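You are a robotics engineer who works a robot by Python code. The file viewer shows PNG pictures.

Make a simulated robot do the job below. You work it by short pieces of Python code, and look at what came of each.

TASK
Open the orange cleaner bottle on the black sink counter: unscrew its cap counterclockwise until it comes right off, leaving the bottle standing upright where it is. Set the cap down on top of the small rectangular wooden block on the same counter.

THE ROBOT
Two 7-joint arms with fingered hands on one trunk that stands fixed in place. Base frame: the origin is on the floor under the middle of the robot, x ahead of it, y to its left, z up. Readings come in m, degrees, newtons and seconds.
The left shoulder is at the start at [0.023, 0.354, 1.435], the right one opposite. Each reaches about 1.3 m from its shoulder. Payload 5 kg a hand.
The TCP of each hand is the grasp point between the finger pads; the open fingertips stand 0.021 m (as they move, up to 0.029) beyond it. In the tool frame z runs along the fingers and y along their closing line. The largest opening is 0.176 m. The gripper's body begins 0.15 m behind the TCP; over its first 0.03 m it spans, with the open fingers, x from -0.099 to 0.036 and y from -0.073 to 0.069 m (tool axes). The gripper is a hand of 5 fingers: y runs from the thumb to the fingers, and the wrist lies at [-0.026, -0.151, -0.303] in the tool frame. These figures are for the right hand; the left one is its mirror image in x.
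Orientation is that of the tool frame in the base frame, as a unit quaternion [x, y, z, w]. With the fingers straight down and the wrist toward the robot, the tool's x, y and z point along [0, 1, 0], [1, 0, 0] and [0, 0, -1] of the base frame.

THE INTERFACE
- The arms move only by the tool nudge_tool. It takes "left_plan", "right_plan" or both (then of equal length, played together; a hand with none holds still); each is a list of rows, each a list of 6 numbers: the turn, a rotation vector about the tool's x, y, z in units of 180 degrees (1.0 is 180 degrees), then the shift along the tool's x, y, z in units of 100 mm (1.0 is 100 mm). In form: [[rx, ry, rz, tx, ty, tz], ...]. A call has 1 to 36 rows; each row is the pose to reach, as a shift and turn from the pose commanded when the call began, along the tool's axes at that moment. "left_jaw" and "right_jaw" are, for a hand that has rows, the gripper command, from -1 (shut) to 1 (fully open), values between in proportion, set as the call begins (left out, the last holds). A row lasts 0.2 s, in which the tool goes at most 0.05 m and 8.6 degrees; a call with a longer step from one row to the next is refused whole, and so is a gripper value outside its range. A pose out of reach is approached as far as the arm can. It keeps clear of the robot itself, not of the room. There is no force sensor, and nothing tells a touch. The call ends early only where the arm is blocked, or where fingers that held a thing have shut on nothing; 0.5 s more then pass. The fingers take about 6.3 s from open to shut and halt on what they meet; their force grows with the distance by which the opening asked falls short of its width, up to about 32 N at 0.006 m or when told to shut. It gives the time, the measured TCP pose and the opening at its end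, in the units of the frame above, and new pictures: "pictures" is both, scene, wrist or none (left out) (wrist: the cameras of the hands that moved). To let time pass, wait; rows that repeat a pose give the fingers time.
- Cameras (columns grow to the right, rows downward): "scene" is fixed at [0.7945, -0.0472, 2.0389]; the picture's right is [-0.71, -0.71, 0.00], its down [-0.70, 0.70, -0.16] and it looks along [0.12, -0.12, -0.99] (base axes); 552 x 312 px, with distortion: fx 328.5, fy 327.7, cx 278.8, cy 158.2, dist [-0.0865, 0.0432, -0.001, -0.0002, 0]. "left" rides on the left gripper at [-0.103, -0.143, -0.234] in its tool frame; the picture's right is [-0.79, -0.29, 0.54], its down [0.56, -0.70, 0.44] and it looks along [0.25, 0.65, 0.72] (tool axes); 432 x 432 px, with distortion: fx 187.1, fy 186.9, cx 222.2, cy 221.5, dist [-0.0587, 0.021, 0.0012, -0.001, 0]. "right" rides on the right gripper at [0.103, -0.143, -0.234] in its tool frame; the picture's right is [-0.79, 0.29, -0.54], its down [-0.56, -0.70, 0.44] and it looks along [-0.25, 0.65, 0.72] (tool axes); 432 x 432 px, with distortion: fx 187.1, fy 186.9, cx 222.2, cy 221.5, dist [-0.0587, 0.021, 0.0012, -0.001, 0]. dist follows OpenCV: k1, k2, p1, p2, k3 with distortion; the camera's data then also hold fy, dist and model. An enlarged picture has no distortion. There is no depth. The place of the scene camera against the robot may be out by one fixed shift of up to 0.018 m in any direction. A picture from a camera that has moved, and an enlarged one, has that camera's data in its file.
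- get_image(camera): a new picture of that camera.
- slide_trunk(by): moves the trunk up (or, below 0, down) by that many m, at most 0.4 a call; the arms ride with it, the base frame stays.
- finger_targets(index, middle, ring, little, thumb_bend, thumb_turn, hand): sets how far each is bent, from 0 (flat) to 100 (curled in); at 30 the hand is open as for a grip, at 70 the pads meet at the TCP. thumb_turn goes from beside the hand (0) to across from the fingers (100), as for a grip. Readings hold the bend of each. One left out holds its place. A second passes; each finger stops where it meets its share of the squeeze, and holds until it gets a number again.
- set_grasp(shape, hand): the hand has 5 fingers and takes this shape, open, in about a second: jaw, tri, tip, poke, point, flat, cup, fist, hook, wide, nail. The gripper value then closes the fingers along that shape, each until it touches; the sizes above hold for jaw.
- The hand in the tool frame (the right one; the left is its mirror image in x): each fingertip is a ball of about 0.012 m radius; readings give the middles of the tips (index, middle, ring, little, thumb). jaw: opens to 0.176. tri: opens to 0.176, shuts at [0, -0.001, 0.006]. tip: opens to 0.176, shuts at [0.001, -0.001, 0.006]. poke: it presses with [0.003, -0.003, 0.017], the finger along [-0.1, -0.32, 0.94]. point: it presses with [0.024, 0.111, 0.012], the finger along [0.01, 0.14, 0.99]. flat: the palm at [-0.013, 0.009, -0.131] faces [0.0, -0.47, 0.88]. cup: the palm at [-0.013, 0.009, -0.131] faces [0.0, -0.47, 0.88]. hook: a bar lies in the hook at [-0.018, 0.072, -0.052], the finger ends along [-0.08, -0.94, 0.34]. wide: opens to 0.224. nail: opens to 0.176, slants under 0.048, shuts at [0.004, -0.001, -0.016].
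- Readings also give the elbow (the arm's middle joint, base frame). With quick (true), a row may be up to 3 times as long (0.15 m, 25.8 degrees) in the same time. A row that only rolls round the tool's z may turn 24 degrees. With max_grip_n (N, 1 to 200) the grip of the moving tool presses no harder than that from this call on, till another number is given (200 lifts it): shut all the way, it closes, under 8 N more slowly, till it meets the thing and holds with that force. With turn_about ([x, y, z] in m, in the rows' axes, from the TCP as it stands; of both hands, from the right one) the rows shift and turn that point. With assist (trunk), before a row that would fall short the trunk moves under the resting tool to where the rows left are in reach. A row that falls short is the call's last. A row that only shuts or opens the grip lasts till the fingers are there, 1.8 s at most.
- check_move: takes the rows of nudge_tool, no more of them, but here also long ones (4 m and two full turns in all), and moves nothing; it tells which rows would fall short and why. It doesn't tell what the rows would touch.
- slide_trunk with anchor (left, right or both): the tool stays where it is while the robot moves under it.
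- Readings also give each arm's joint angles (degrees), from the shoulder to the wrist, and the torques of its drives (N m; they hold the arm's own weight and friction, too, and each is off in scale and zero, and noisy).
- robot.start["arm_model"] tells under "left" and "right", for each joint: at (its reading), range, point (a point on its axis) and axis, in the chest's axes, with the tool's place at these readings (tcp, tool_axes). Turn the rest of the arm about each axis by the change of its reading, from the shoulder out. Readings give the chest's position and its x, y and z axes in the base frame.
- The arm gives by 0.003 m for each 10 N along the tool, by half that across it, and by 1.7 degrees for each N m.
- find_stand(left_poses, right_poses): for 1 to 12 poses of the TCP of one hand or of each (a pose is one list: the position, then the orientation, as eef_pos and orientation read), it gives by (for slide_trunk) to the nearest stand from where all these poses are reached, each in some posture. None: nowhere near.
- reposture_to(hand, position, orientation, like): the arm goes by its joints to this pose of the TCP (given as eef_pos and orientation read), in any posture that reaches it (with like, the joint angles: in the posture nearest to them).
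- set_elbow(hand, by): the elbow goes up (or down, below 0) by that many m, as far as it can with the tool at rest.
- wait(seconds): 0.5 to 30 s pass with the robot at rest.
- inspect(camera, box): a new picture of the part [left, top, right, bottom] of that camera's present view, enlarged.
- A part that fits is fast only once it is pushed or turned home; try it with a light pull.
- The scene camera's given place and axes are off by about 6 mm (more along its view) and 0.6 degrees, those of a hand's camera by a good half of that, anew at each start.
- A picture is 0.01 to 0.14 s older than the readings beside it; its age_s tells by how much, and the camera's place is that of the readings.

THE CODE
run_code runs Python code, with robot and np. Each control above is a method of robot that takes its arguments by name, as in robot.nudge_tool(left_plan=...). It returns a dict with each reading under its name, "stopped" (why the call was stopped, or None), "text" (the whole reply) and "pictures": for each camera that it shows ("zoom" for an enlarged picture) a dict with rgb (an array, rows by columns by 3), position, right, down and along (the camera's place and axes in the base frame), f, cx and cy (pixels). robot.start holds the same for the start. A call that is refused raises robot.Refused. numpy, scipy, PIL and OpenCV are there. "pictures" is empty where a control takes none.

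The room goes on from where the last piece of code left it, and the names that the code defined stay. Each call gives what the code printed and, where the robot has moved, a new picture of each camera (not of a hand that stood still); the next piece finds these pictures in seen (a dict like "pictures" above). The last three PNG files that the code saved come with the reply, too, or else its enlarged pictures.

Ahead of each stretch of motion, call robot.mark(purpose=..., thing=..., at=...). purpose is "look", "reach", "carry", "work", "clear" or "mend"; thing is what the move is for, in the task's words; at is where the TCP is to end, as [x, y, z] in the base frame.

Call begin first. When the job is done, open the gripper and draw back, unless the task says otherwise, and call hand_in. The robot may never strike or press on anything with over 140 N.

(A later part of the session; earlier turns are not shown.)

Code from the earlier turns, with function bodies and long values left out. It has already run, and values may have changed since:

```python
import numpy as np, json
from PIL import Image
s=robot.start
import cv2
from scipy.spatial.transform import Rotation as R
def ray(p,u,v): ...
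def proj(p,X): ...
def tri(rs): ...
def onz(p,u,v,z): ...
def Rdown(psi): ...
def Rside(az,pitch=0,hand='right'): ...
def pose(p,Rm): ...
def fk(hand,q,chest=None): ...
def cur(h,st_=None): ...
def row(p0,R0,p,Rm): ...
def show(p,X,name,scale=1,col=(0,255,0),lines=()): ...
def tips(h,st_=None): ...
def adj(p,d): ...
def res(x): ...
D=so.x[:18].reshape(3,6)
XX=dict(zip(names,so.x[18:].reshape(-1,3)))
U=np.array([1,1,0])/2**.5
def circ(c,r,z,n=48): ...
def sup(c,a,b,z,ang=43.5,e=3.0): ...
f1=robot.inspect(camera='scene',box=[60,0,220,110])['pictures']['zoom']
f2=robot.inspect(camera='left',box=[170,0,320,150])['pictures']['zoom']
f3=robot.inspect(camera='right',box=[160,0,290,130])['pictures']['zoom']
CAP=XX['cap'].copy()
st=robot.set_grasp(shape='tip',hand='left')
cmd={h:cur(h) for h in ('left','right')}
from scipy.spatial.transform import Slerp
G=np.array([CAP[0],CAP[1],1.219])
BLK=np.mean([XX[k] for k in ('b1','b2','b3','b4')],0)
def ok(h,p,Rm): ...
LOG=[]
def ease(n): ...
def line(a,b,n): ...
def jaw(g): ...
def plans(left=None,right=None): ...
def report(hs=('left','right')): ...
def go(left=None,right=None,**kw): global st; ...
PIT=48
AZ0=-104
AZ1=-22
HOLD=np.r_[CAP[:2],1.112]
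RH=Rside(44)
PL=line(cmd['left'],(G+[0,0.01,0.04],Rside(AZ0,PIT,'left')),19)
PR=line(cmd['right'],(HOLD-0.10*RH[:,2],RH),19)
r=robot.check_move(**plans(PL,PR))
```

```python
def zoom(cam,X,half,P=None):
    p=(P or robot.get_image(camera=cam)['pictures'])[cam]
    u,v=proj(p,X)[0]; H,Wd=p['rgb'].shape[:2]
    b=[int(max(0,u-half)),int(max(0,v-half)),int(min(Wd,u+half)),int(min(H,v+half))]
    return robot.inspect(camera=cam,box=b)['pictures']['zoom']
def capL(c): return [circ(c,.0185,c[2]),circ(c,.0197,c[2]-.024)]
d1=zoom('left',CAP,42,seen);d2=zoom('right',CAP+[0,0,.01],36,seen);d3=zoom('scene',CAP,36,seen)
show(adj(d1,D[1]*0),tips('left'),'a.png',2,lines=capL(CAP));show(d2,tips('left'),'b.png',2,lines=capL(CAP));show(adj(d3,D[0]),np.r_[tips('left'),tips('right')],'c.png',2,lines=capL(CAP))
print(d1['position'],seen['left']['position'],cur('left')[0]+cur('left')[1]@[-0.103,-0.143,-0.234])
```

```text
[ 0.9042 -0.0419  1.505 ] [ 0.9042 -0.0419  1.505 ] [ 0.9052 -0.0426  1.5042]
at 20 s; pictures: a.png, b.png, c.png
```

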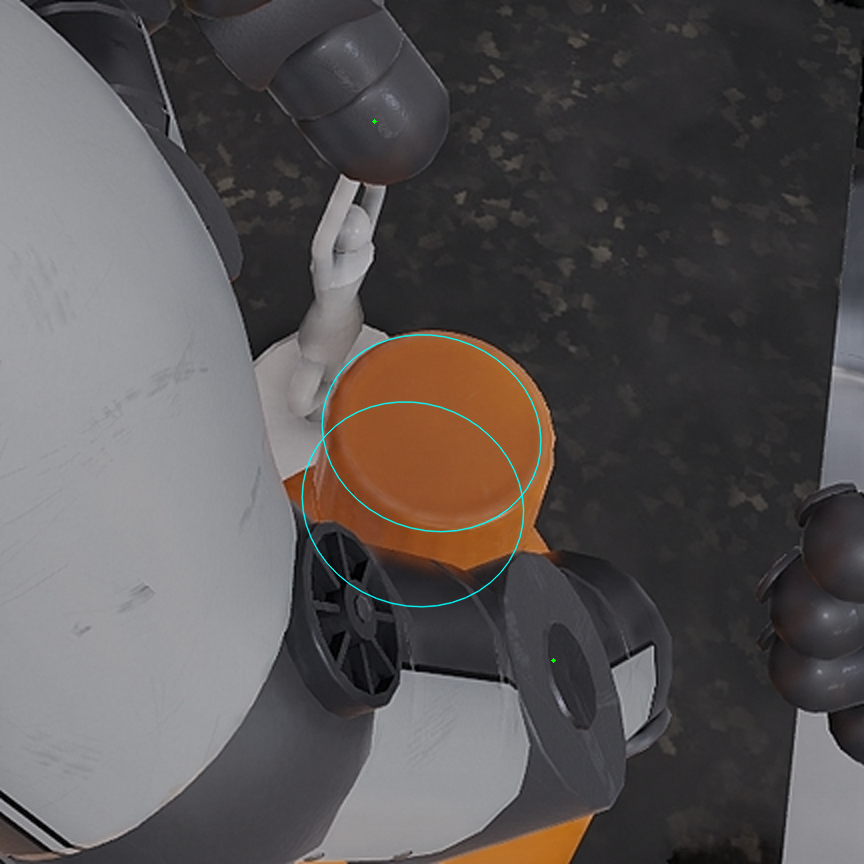

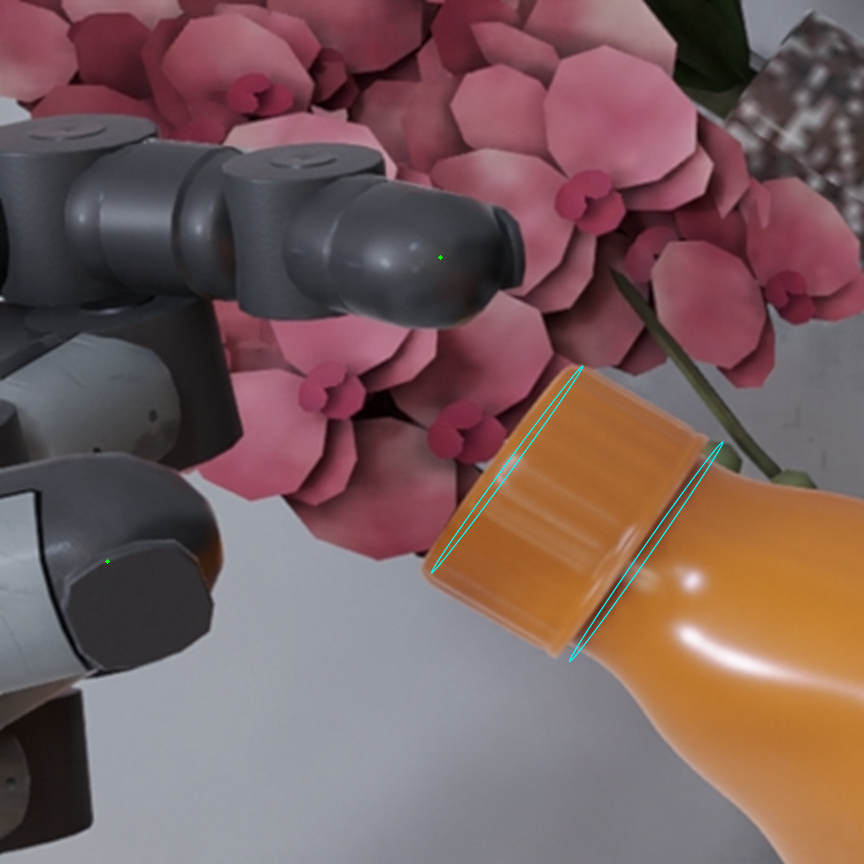

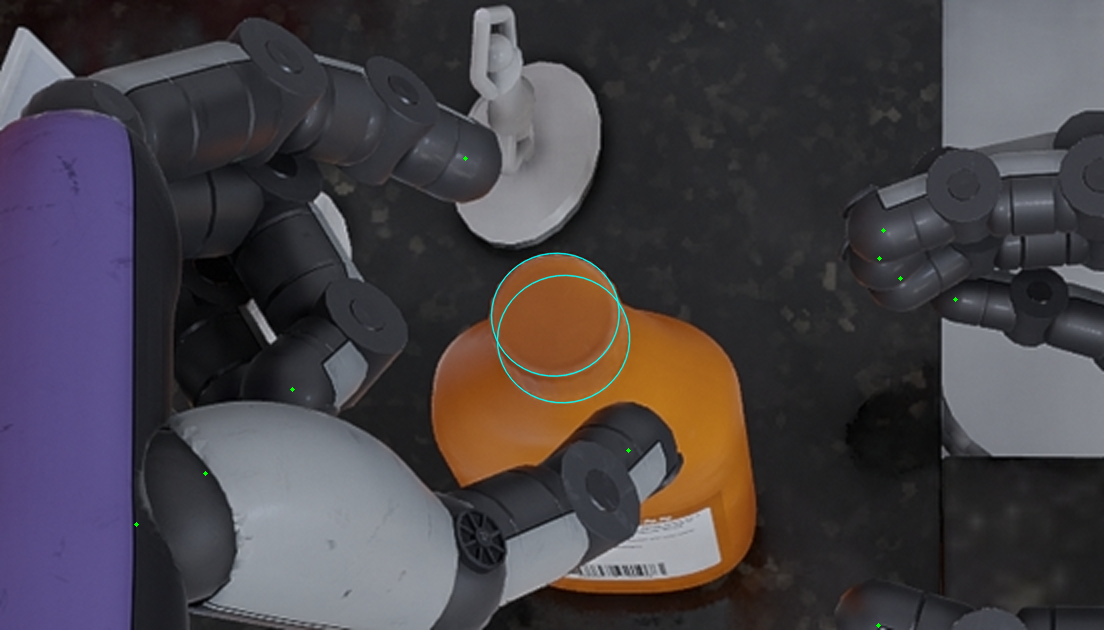

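```python
CAP=np.array([1.026,-0.163,1.2275])
PIN=np.array([0,-0.001,0.006])
def grip(az,z,c=None):
    c=CAPC if c is None else c
    Rm=Rside(az,PIT,'left'); return (np.array([c[0],c[1],z])-Rm@PIN,Rm)
CAPC=CAP+[0.002,0.0015,0]; ZG=1.217
HOLD=np.r_[CAP[:2],1.112]+[0.001,0,0]-0.006*RH[:,2]
PL=line(cmd['left'],grip(AZ0,ZG),8); PR=line(cmd['right'],(HOLD,RH),8)
robot.mark(purpose='reach',thing='orange cleaner bottle and its cap',at=list(map(float,PL[-1][0])))
go(PL,PR,left_jaw=jaw(0.056),right_jaw=jaw(0.085))
def look(lines=None,c=None,h=(42,48,36)):
    global d1,d2,d3
    c=CAP if c is None else c
    d1=zoom('left',c-[0,0,.008],h[0]);d2=zoom('right',c-[0,0,.012],h[1]);d3=zoom('scene',c,h[2])
    L=capL(c) if lines is None else lines
    show(d1,tips('left')[[0,4]],'a.png',2,lines=L);show(d2,tips('left')[[0,4]],'b.png',2,lines=L);show(adj(d3,D[0]),np.r_[tips('left'),tips('right')],'c.png',2,lines=L)
look(); print(tips('left')[[0,4]].mean(0),tips('right'))
```

```text
NOTE ["left joints allow a turn about the tool's z of: [10.0, -30.0]", "right joints allow a turn about the tool's z of: [170.0, -130.0]"]
t 22.8 stopped None chest [0.0229, 0.0006, 1.4348]
left pos [ 1.0277 -0.1589  1.2226] err mm [-2.2 -1.1  1.1] deg [ 0.13  0.25 -0.28] gap 0.0556 bend [56.0, 93.0, 95.0, 96.0, 58.0, 100.0]
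   q [85.8, 1.4, -73.4, 38.5, 96.4, -46.4, 27.6] tau [89.15, -5.45, 21.51, 9.22, 2.04, 5.71, -0.4] elbow [0.5214, 0.3312, 1.4037]
   tips [[-0.0017, 0.0416, 0.0068], [0.0151, -0.0073, -0.0831], [0.0436, -0.0128, -0.097], [0.0637, -0.0144, -0.1078], [0.0001, -0.0416, 0.0046]]
right pos [ 1.021  -0.1666  1.1124] err mm [-1.7  0.6  0.4] deg [-0.2  -0.17 -0.05] gap 0.0852 bend [51.0, 51.0, 51.0, 51.0, 51.0, 100.0]
   q [23.6, 5.4, -16.2, 87.2, -18.9, -19.4, 118.6] tau [55.67, -1.59, 6.43, 37.92, -1.96, 6.76, -0.44] elbow [0.2484, -0.3892, 0.988]
   tips [[0.0104, 0.055, 0.0077], [-0.0188, 0.055, 0.0071], [-0.0478, 0.0558, 0.0003], [-0.0749, 0.0587, -0.0222], [0.0001, -0.0563, 0.0041]]
[ 1.0266 -0.1632  1.2189] [[ 1.0647 -0.2008  1.123 ]
 [ 1.0643 -0.2013  1.0938]
 [ 1.0601 -0.2067  1.0648]
 [ 1.046  -0.2245  1.0378]
 [ 0.9849 -0.1232  1.1122]]
at 23 s; pictures: scene, right, left, a.png, b.png, c.png
```

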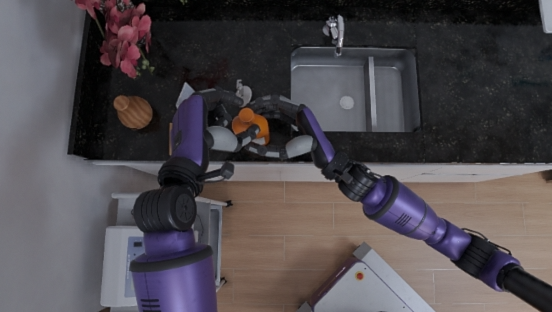

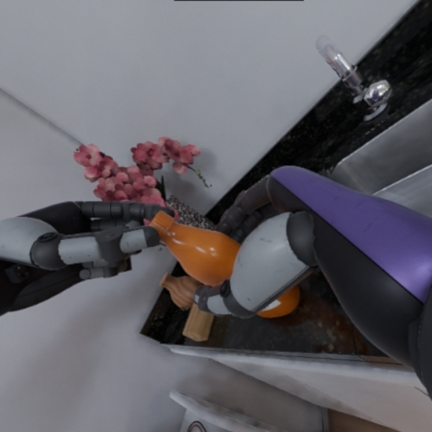

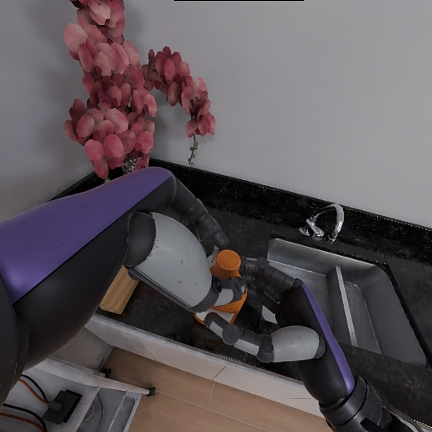

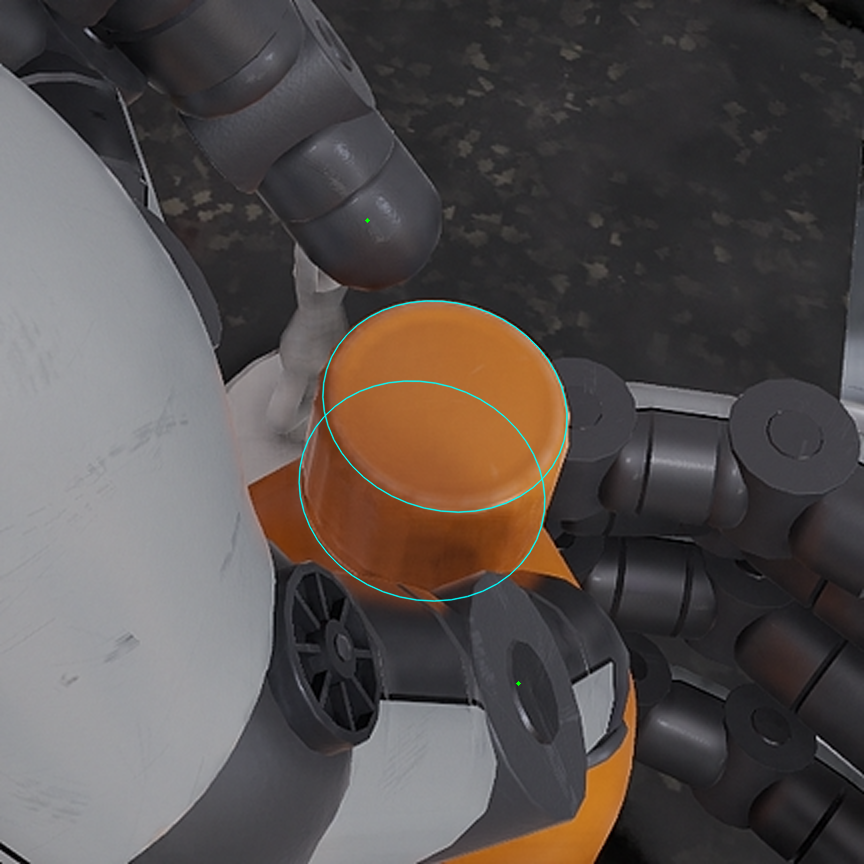

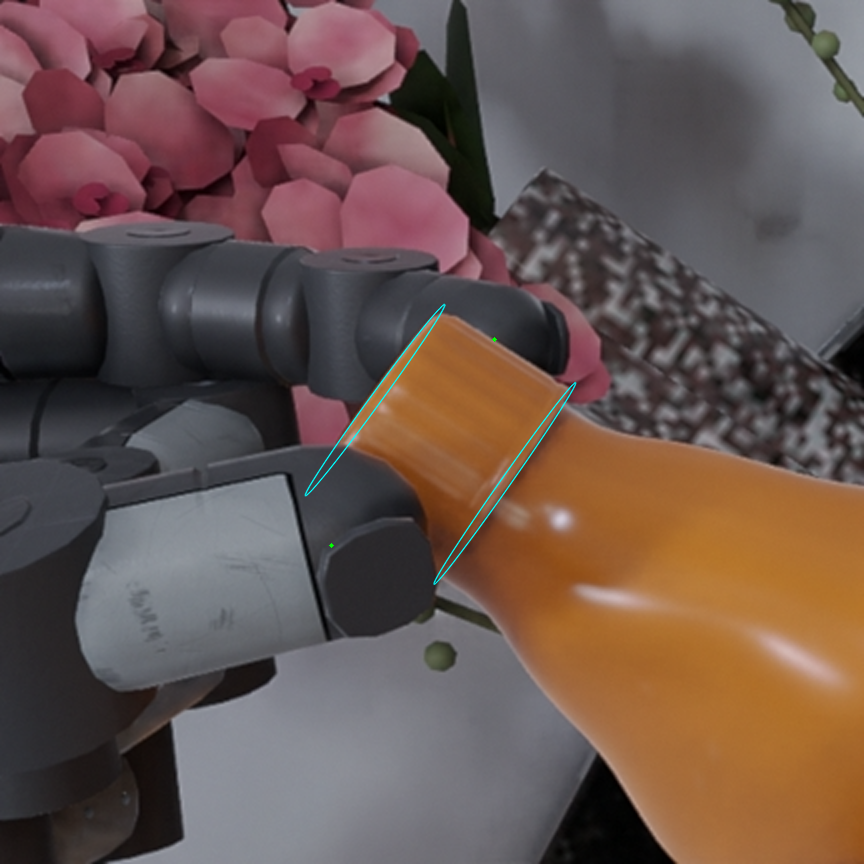

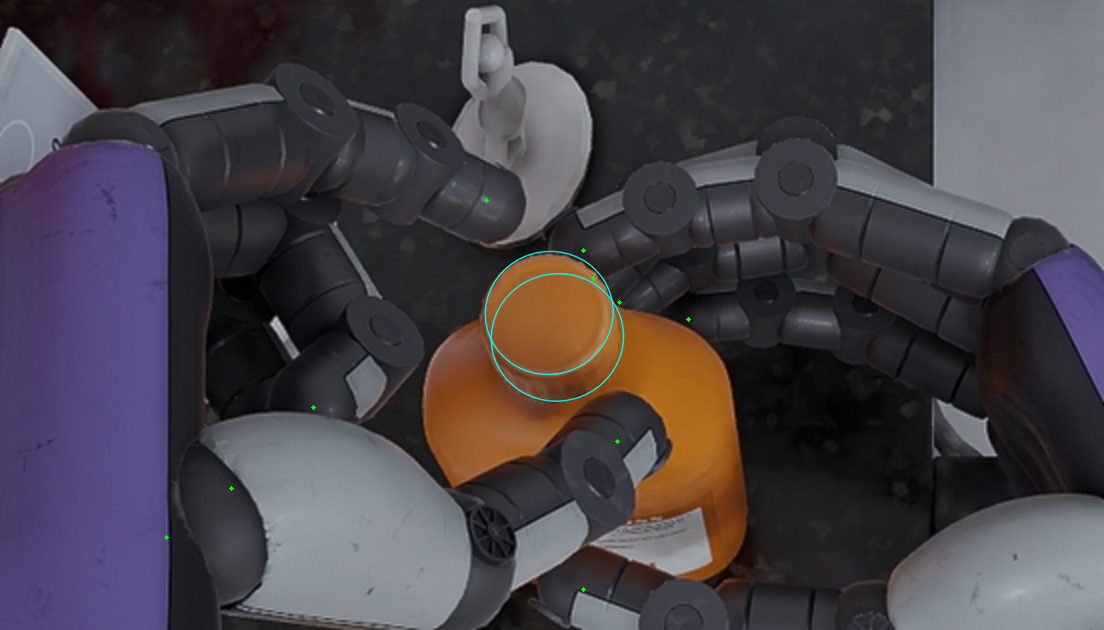

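```python
ref_scene=d3
robot.mark(purpose='reach',thing='orange cleaner bottle',at=list(map(float,cmd['right'][0])))
go(right=[cmd['right']],right_jaw=-1,max_grip_n=22)
look()
```

```text
NOTE ["right joints allow a turn about the tool's z of: [170.0, -130.0]"]
t 24.7 stopped None chest [0.0231, 0.0006, 1.4348]
left pos [ 1.0278 -0.159   1.2225] err mm [-2.1 -1.2  1. ] deg [ 0.16  0.14 -0.34] gap 0.0556 bend [56.0, 93.0, 95.0, 96.0, 58.0, 100.0]
   q [85.8, 1.4, -73.4, 38.5, 96.4, -46.3, 27.6] tau [89.88, -5.45, 17.21, 7.71, 1.61, 5.44, -0.58] elbow [0.5214, 0.3312, 1.4037]
   tips [[-0.0017, 0.0416, 0.0068], [0.0151, -0.0073, -0.0831], [0.0436, -0.0128, -0.097], [0.0637, -0.0144, -0.1078], [0.0001, -0.0416, 0.0046]]
right pos [ 1.0212 -0.1664  1.112 ] err mm [-1.5  0.8  0. ] deg [-0.47 -0.36 -0.08] gap 0.0543 bend [58.0, 58.0, 59.0, 61.0, 57.0, 100.0]
   q [23.6, 5.3, -16.2, 87.1, -19.1, -19.2, 118.5] tau [55.76, -2.06, 6.22, 39.89, -1.93, 6.98, -0.05] elbow [0.2504, -0.3924, 0.9905]
   tips [[0.0113, 0.0394, 0.0071], [-0.019, 0.0389, 0.0066], [-0.0471, 0.0375, -0.0002], [-0.0753, 0.0381, -0.0211], [0.0002, -0.043, 0.0044]]
at 25 s; pictures: scene, right, a.png, b.png, c.png
```

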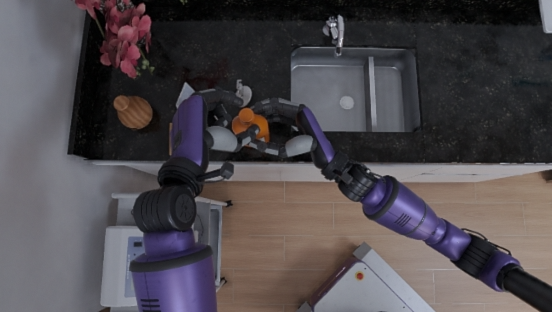

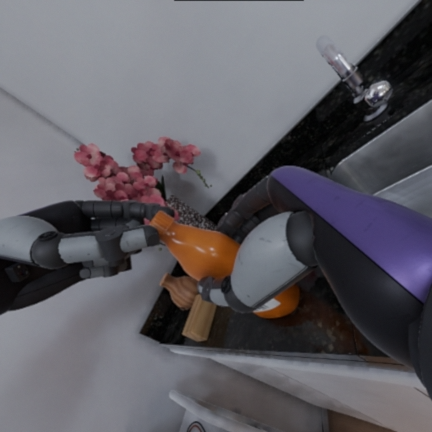

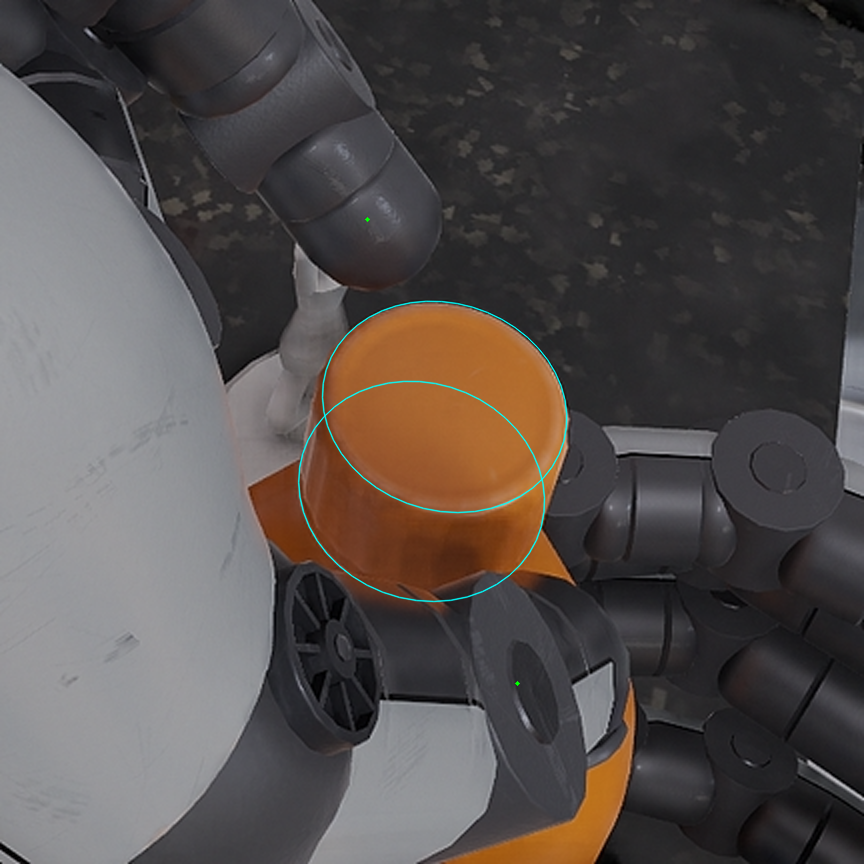

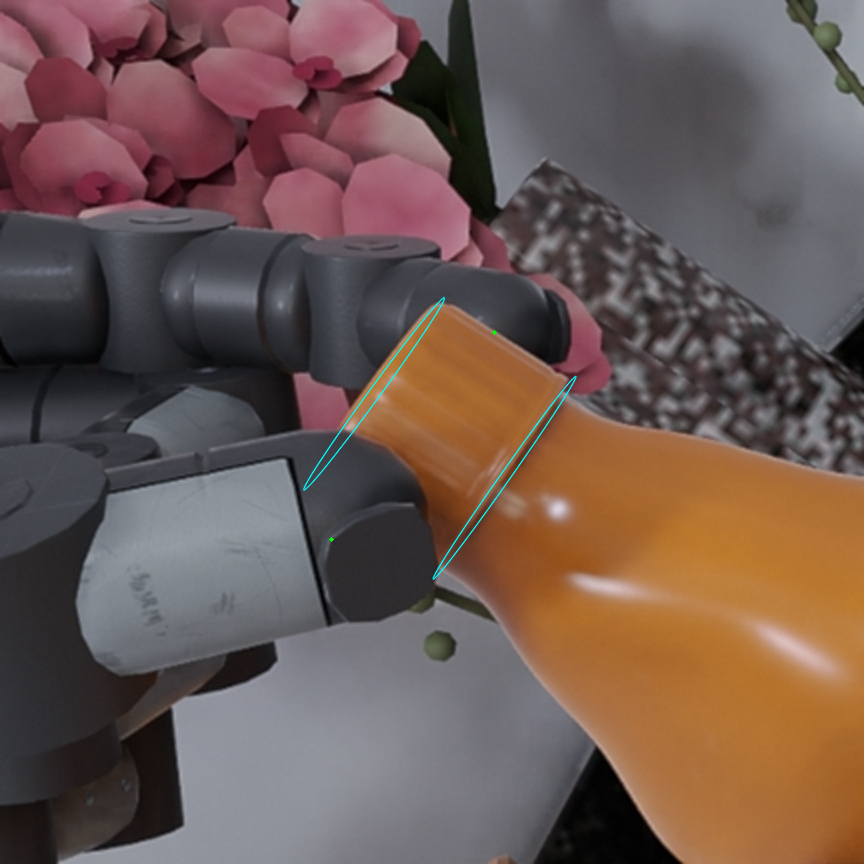

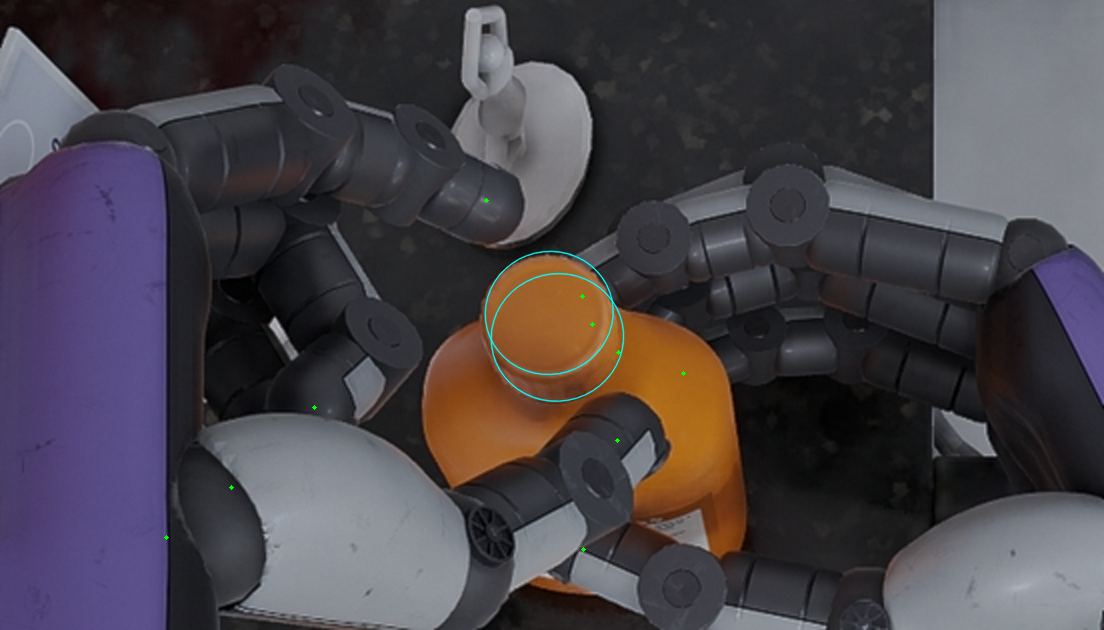

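```python
robot.mark(purpose='reach',thing='cap of the orange cleaner bottle',at=list(map(float,cmd['left'][0])))
go(left=[cmd['left']],right=[cmd['right']],left_jaw=-1,right_jaw=-1,max_grip_n=200)
def arc(a0,a1,z0,z1,n): return [grip(a0+(a1-a0)*t,z0+(z1-z0)*t) for t in ease(n)]
print(robot.check_move(**plans(arc(AZ0,AZ1,ZG,ZG+.001,16)))['text'])
def topview(cam='left',c=None,n=3):
    c=CAP if c is None else c
    P=robot.get_image(camera=cam)['pictures']
    zs=[zoom(cam,c,24,P) for i in range(n)]
    im=np.mean([z['rgb'].astype(np.float32) for z in zs],0); p=zs[0] if cam!='scene' else adj(zs[0],D[0])
    g=np.linspace(-.024,.024,400); A,B=np.meshgrid(g,g)
    X=np.stack([c[0]-B,c[1]-A,np.full_like(A,c[2])],-1).reshape(-1,3)
    uv=proj(p,X).reshape(400,400,2).astype(np.float32)
    t=cv2.remap(im,uv[...,0],uv[...,1],cv2.INTER_CUBIC); y=t.mean(2)
    hp=cv2.GaussianBlur(y,(0,0),1.5)-cv2.GaussianBlur(y,(0,0),12)
    return np.hstack([np.clip(t,0,255),np.repeat(np.clip(128+hp*25,0,255)[...,None],3,2)]).astype(np.uint8)
look(); side=[d2]
TV=[topview()]; Image.fromarray(TV[-1]).save('t.png')
```

```text
NOTE ["left joints allow a turn about the tool's z of: [10.0, -30.0]", "right joints allow a turn about the tool's z of: [170.0, -130.0]"]
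t 27.4 stopped None chest [0.0233, 0.0006, 1.4348]
left pos [ 1.0277 -0.1591  1.2222] err mm [-2.2 -1.3  0.7] deg [ 0.19  0.16 -0.25] gap 0.0323 bend [63.0, 100.0, 100.0, 100.0, 62.0, 100.0]
   q [85.8, 1.4, -73.5, 38.6, 96.3, -46.4, 27.8] tau [91.61, -4.9, 22.57, 10.05, 3.01, 5.98, -0.5] elbow [0.5221, 0.3339, 1.4044]
   tips [[-0.0011, 0.0259, 0.0071], [0.0151, -0.0035, -0.1024], [0.0436, -0.0096, -0.1139], [0.066, -0.0101, -0.1225], [-0.0001, -0.0315, 0.004]]
right pos [ 1.0211 -0.1664  1.1123] err mm [-1.6  0.8  0.3] deg [-0.53 -0.21 -0.08] gap 0.0535 bend [58.0, 58.0, 59.0, 61.0, 57.0, 100.0]
   q [23.6, 5.5, -16.2, 87.2, -19.0, -19.2, 118.5] tau [55.69, -1.62, 7.53, 38.32, -1.88, 6.54, -0.24] elbow [0.2508, -0.3915, 0.9912]
   tips [[0.0096, 0.0388, 0.0067], [-0.02, 0.0393, 0.0062], [-0.0471, 0.0375, -0.0002], [-0.0753, 0.0368, -0.0218], [0.0002, -0.043, 0.0044]]
every row is in reach
left fingertips at the last pose, as now bent (base frame): [[1.038, -0.138, 1.22], [0.947, -0.133, 1.29], [0.918, -0.127, 1.279], [0.898, -0.12, 1.272], [1.014, -0.191, 1.22]]
at 27 s; pictures: scene, left, b.png, c.png, t.png
```

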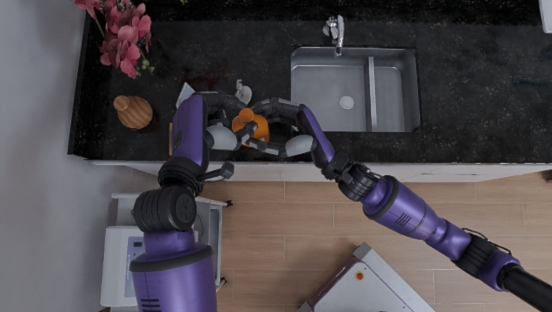

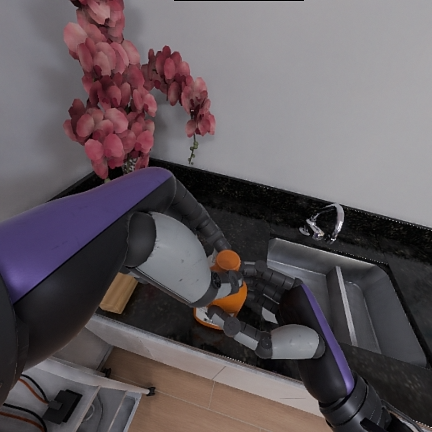

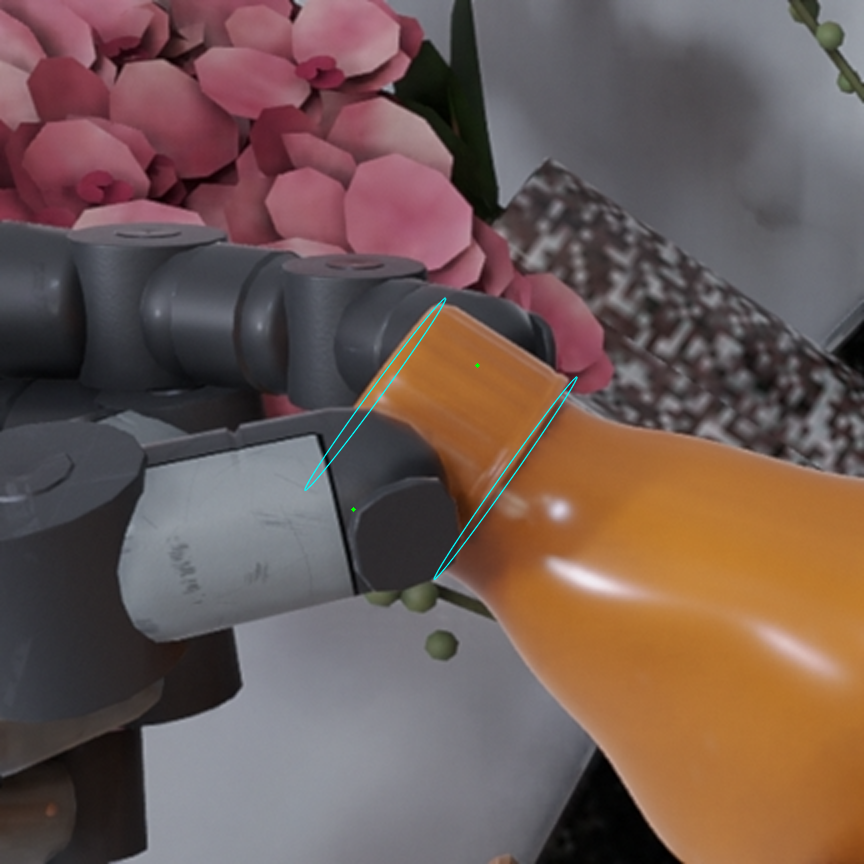

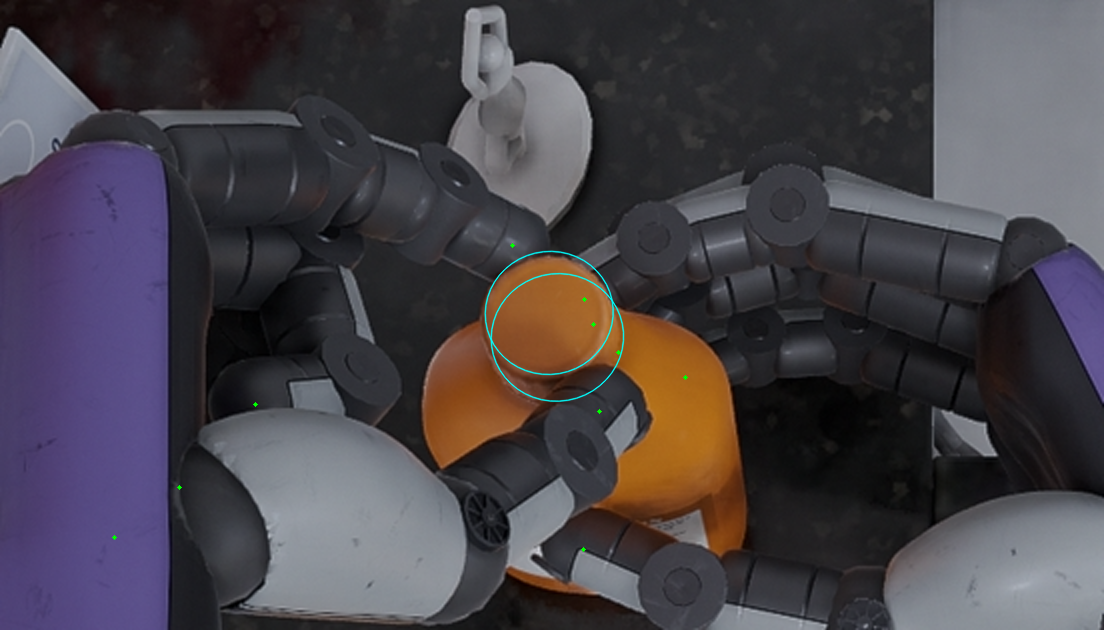

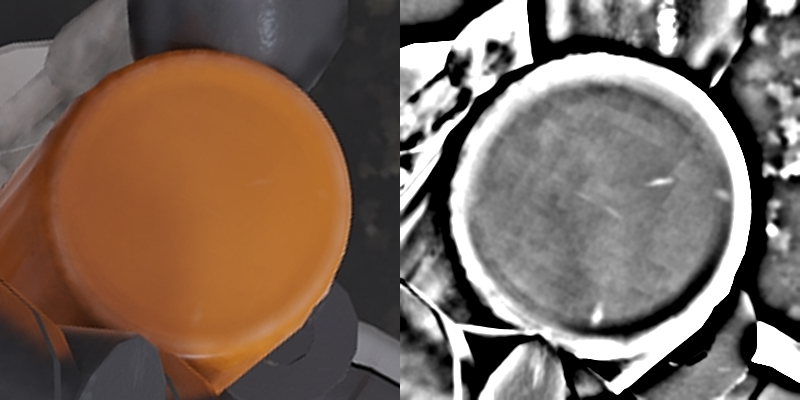

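```python
PL=arc(AZ0,AZ1,ZG,ZG+.001,17)
robot.mark(purpose='work',thing='cap of the orange cleaner bottle',at=list(map(float,PL[-1][0])))
go(left=PL)
look(); side.append(d2)
TV.append(topview()); Image.fromarray(np.vstack(TV[-2:])).save('t.png')
```

```text
NOTE ["left joints allow a turn about the tool's z of: [190.0, 0.0]"]
t 31.3 stopped None chest [0.0231, -0.0002, 1.432]
left pos [ 1.024  -0.1604  1.2239] err mm [-0.7 -1.3  1.4] deg [ 0.26 -0.2   0.01] gap 0.0314 bend [63.0, 100.0, 100.0, 100.0, 62.0, 100.0]
   q [93.1, -17.3, -93.8, 44.3, 40.2, -87.3, 146.4] tau [81.82, -4.79, 13.92, -2.27, -7.48, 0.09, -0.66] elbow [0.4885, 0.1688, 1.4509]
   tips [[-0.0011, 0.0259, 0.0071], [0.0149, -0.0032, -0.1026], [0.0441, -0.0075, -0.1141], [0.066, -0.0101, -0.1225], [0.0005, -0.0306, 0.0049]]
right pos [ 1.0212 -0.1667  1.1122] err mm [-1.5  0.5  0.2] deg [-0.18  0.01  0.02] gap 0.0533 bend [58.0, 58.0, 59.0, 61.0, 57.0, 100.0]
   q [23.8, 5.8, -16.6, 87.5, -18.3, -19.9, 118.6] tau [52.48, -0.02, 6.2, 37.26, -1.95, 6.04, -0.3] elbow [0.2521, -0.3936, 0.9916]
   tips [[0.0096, 0.0388, 0.0067], [-0.019, 0.0394, 0.0081], [-0.0471, 0.0375, -0.0002], [-0.0744, 0.0363, -0.0217], [0.0001, -0.0418, 0.0051]]
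at 31 s; pictures: scene, left, b.png, c.png, t.png
```

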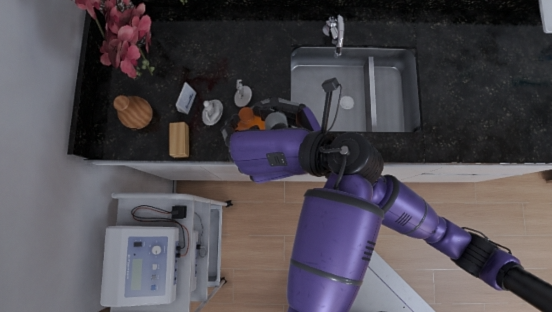

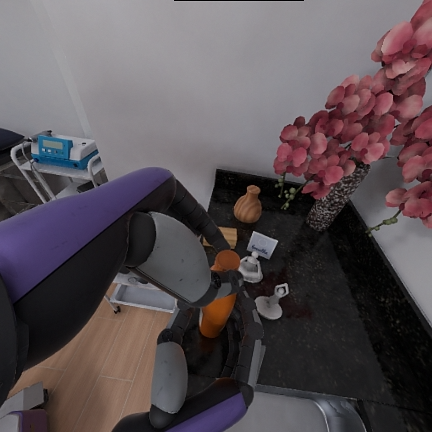

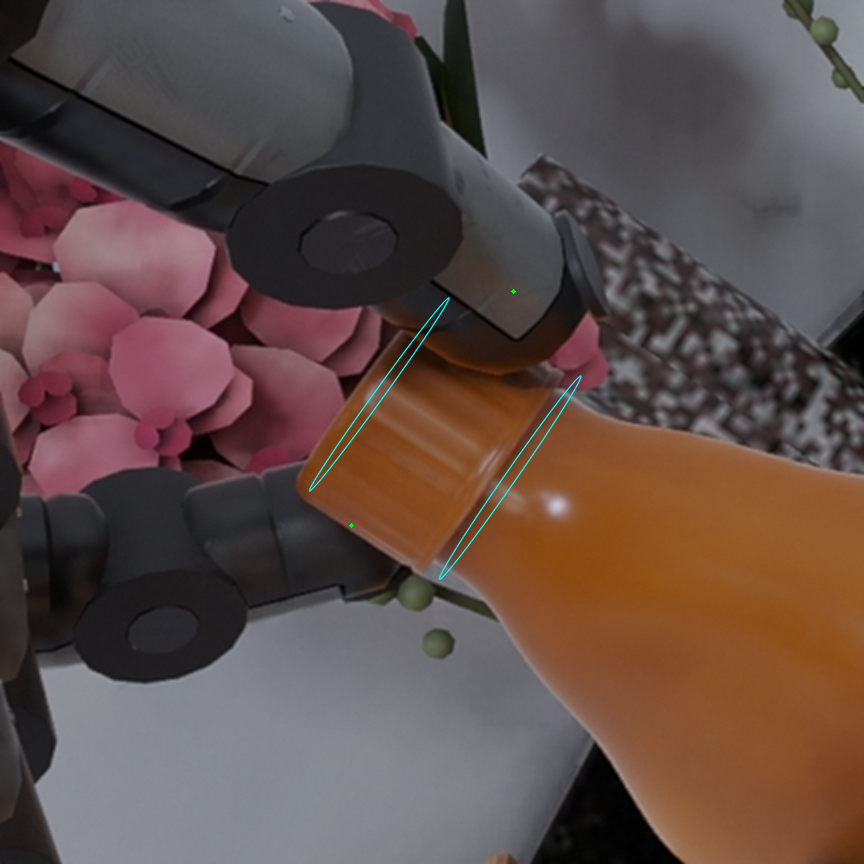

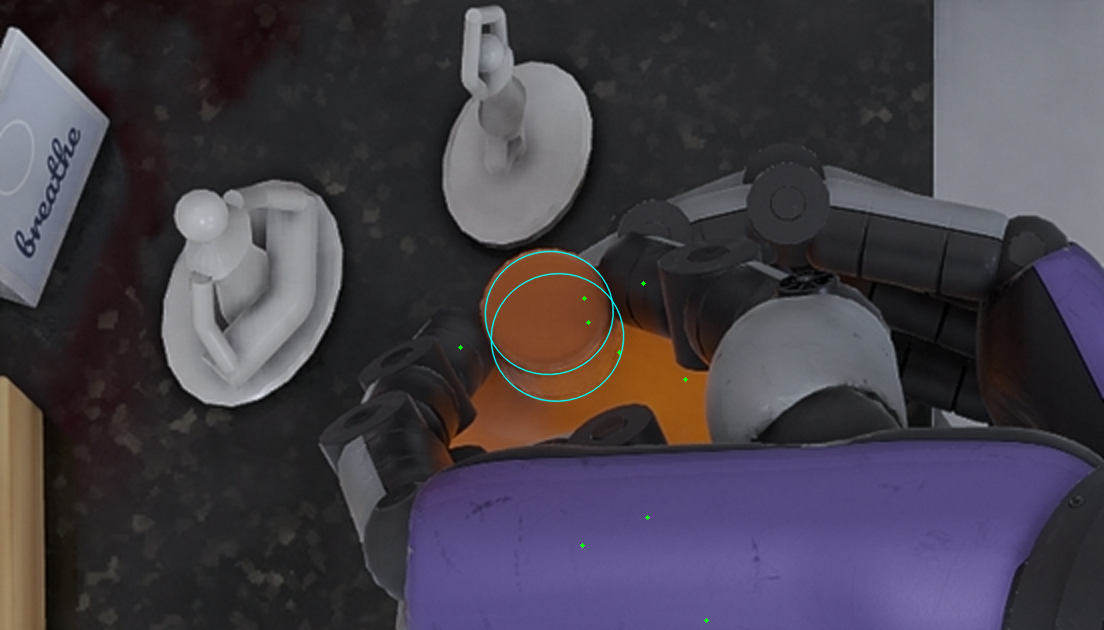

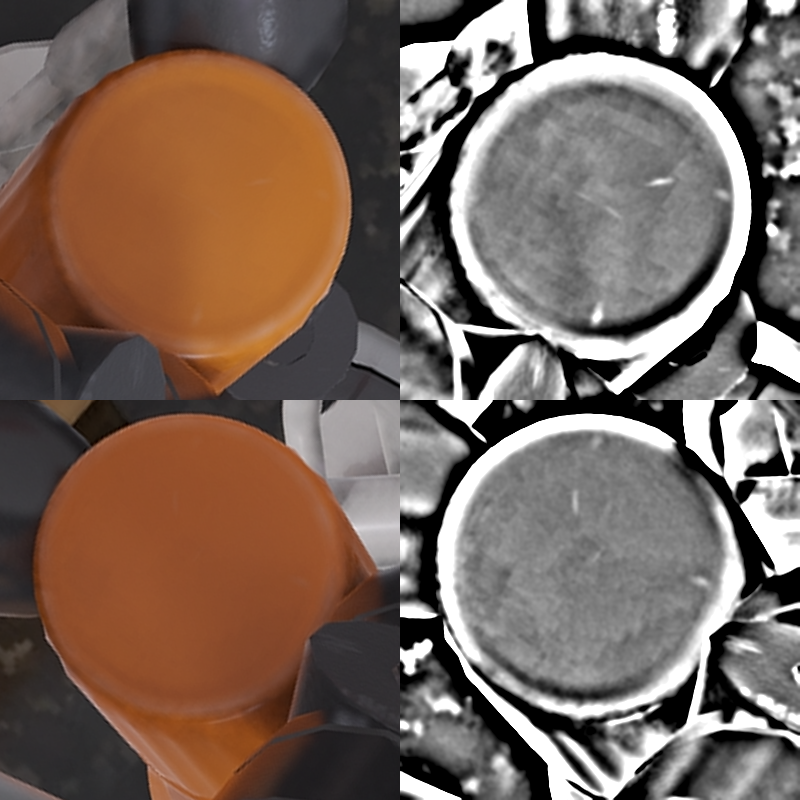

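```python
def gripc(az,z):
    f=(az-AZ0)/(AZ1-AZ0); return grip(az,z,CAPC+np.array([-0.0015,0,0])*f)
def arc(a0,a1,z0,z1,n): return [gripc(a0+(a1-a0)*t,z0+(z1-z0)*t) for t in ease(n)]
def swing_back(z0,z1):
    PL=arc(AZ1,AZ0,z0,z1,15)
    robot.mark(purpose='reach',thing='cap of the orange cleaner bottle',at=list(map(float,PL[-1][0])))
    go(left=[cmd['left']],left_jaw=jaw(0.053))
    go(left=PL)
    go(left=[cmd['left']],left_jaw=-1)
def stroke(z0,z1):
    PL=arc(AZ0,AZ1,z0,z1,15)
    robot.mark(purpose='work',thing='cap of the orange cleaner bottle',at=list(map(float,PL[-1][0])))
    go(left=PL)
swing_back(ZG+.001,ZG+.001)
TV.append(topview(c=CAP+[0,0,.001]))
if 0.028<st['left_finger_gap']<0.04:
    stroke(ZG+.001,ZG+.0025)
look(); side.append(d2)
TV.append(topview(c=CAP+[0.001,0,.0025])); Image.fromarray(np.vstack(TV[-2:])).save('t.png')
```

```text
NOTE ["left joints allow a turn about the tool's z of: [190.0, 0.0]"]
t 33.4 stopped None chest [0.0228, -0.0001, 1.432]
left pos [ 1.0231 -0.1594  1.2223] err mm [-1.6 -0.3 -0.2] deg [ 0.05 -0.16 -0.07] gap 0.0533 bend [57.0, 93.0, 95.0, 96.0, 58.0, 100.0]
   q [93.0, -17.2, -93.6, 44.5, 40.2, -87.3, 146.6] tau [78.19, -4.48, 10.97, -6.06, -6.64, -0.29, -0.95] elbow [0.488, 0.1679, 1.4508]
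   tips [[-0.0006, 0.0402, 0.0069], [0.015, -0.0071, -0.0836], [0.0437, -0.0122, -0.0976], [0.064, -0.0139, -0.1092], [-0.0007, -0.0408, 0.005]]
right pos [ 1.0208 -0.1667  1.1122] err mm [-1.9  0.5  0.2] deg [-0.33 -0.05  0.02] gap 0.0533 bend [58.0, 58.0, 59.0, 61.0, 57.0, 100.0]
   q [23.8, 5.8, -16.5, 87.5, -18.4, -19.9, 118.6] tau [54.38, -0.94, 7.81, 36.62, -2.0, 6.28, -0.24] elbow [0.2482, -0.3938, 0.988]
   tips [[0.0096, 0.0388, 0.0067], [-0.019, 0.0394, 0.0081], [-0.0471, 0.0375, -0.0002], [-0.0744, 0.0363, -0.0217], [0.0001, -0.0418, 0.0051]]
NOTE ["left joints allow a turn about the tool's z of: [10.0, -30.0]"]
t 37.0 stopped None chest [0.024, -0.0004, 1.4374]
left pos [ 1.0269 -0.1585  1.2233] err mm [-3.  -0.7  0.8] deg [-0.05 -0.08 -0.51] gap 0.0533 bend [57.0, 93.0, 95.0, 96.0, 58.0, 100.0]
   q [85.9, 1.8, -74.8, 39.1, 97.7, -45.5, 27.4] tau [87.44, -5.81, 19.42, 7.91, 1.56, 5.7, -0.69] elbow [0.5204, 0.3335, 1.4075]
   tips [[-0.0006, 0.0402, 0.0069], [0.015, -0.0071, -0.0836], [0.0437, -0.0122, -0.0976], [0.064, -0.0139, -0.1092], [-0.0006, -0.0405, 0.0053]]
right pos [ 1.021  -0.1666  1.1122] err mm [-1.7  0.6  0.2] deg [-0.33 -0.05  0.02] gap 0.0532 bend [58.0, 58.0, 59.0, 61.0, 57.0, 100.0]
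   q [23.5, 5.5, -16.3, 87.0, -18.8, -19.3, 118.6] tau [55.25, -0.77, 7.91, 35.88, -1.82, 6.08, -0.23] elbow [0.2479, -0.3917, 0.9912]
   tips [[0.0096, 0.0388, 0.0067], [-0.019, 0.0394, 0.0081], [-0.0471, 0.0375, -0.0002], [-0.0744, 0.0363, -0.0217], [0.0001, -0.0418, 0.0051]]
NOTE ["left joints allow a turn about the tool's z of: [10.0, -30.0]"]
t 39.3 stopped None chest [0.0241, -0.0004, 1.4373]
left pos [ 1.0279 -0.1584  1.2229] err mm [-2.  -0.6  0.4] deg [ 0.07  0.01 -0.45] gap 0.034 bend [63.0, 100.0, 100.0, 100.0, 62.0, 100.0]
   q [86.0, 1.6, -74.6, 38.5, 97.8, -45.7, 27.1] tau [92.27, -6.07, 21.79, 8.1, 2.63, 6.41, -0.73] elbow [0.5234, 0.3334, 1.4081]
   tips [[-0.0001, 0.0267, 0.0058], [0.0135, -0.006, -0.1023], [0.0432, -0.0098, -0.1141], [0.0645, -0.0098, -0.1224], [-0.0002, -0.0311, 0.0042]]
right pos [ 1.0212 -0.1664  1.1121] err mm [-1.5  0.8  0.1] deg [-0.11  0.04 -0.05] gap 0.0527 bend [58.0, 58.0, 59.0, 61.0, 57.0, 100.0]
   q [23.6, 5.5, -16.3, 87.0, -18.6, -19.4, 118.7] tau [55.69, 0.31, 7.54, 38.85, -2.26, 6.46, -0.21] elbow [0.2462, -0.3934, 0.9937]
   tips [[0.0109, 0.0393, 0.0072], [-0.019, 0.0394, 0.0081], [-0.0471, 0.0375, -0.0002], [-0.0739, 0.0371, -0.0219], [0.0002, -0.0428, 0.0046]]
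NOTE ["left joints allow a turn about the tool's z of: [190.0, 0.0]"]
t 42.8 stopped None chest [0.0234, 0.0015, 1.4356]
left pos [ 1.0233 -0.1602  1.2229] err mm [ 0.1 -1.1 -1.1] deg [ 0.01  0.22 -0.12] gap 0.0332 bend [63.0, 100.0, 100.0, 100.0, 62.0, 100.0]
   q [91.0, -17.2, -89.2, 44.5, 35.6, -88.7, 144.7] tau [85.17, -4.35, 14.42, 0.83, -8.06, -0.05, -0.46] elbow [0.4901, 0.1732, 1.4353]
   tips [[0.0006, 0.0273, 0.0067], [0.0153, -0.0041, -0.1024], [0.0439, -0.0078, -0.1146], [0.0652, -0.0094, -0.1239], [0.0014, -0.0306, 0.0047]]
right pos [ 1.0211 -0.1665  1.1119] err mm [-1.6  0.7 -0.1] deg [-0.08 -0.03  0.13] gap 0.0529 bend [58.0, 58.0, 59.0, 61.0, 57.0, 100.0]
   q [23.7, 5.9, -16.7, 87.3, -19.1, -19.6, 119.5] tau [55.88, -1.16, 7.13, 37.31, -2.02, 6.11, -0.13] elbow [0.2495, -0.3941, 0.9882]
   tips [[0.0109, 0.0393, 0.0072], [-0.0177, 0.0382, 0.0068], [-0.0471, 0.0375, -0.0002], [-0.0739, 0.0371, -0.0219], [0.0002, -0.0428, 0.0046]]
at 43 s; pictures: scene, b.png, c.png, t.png
```

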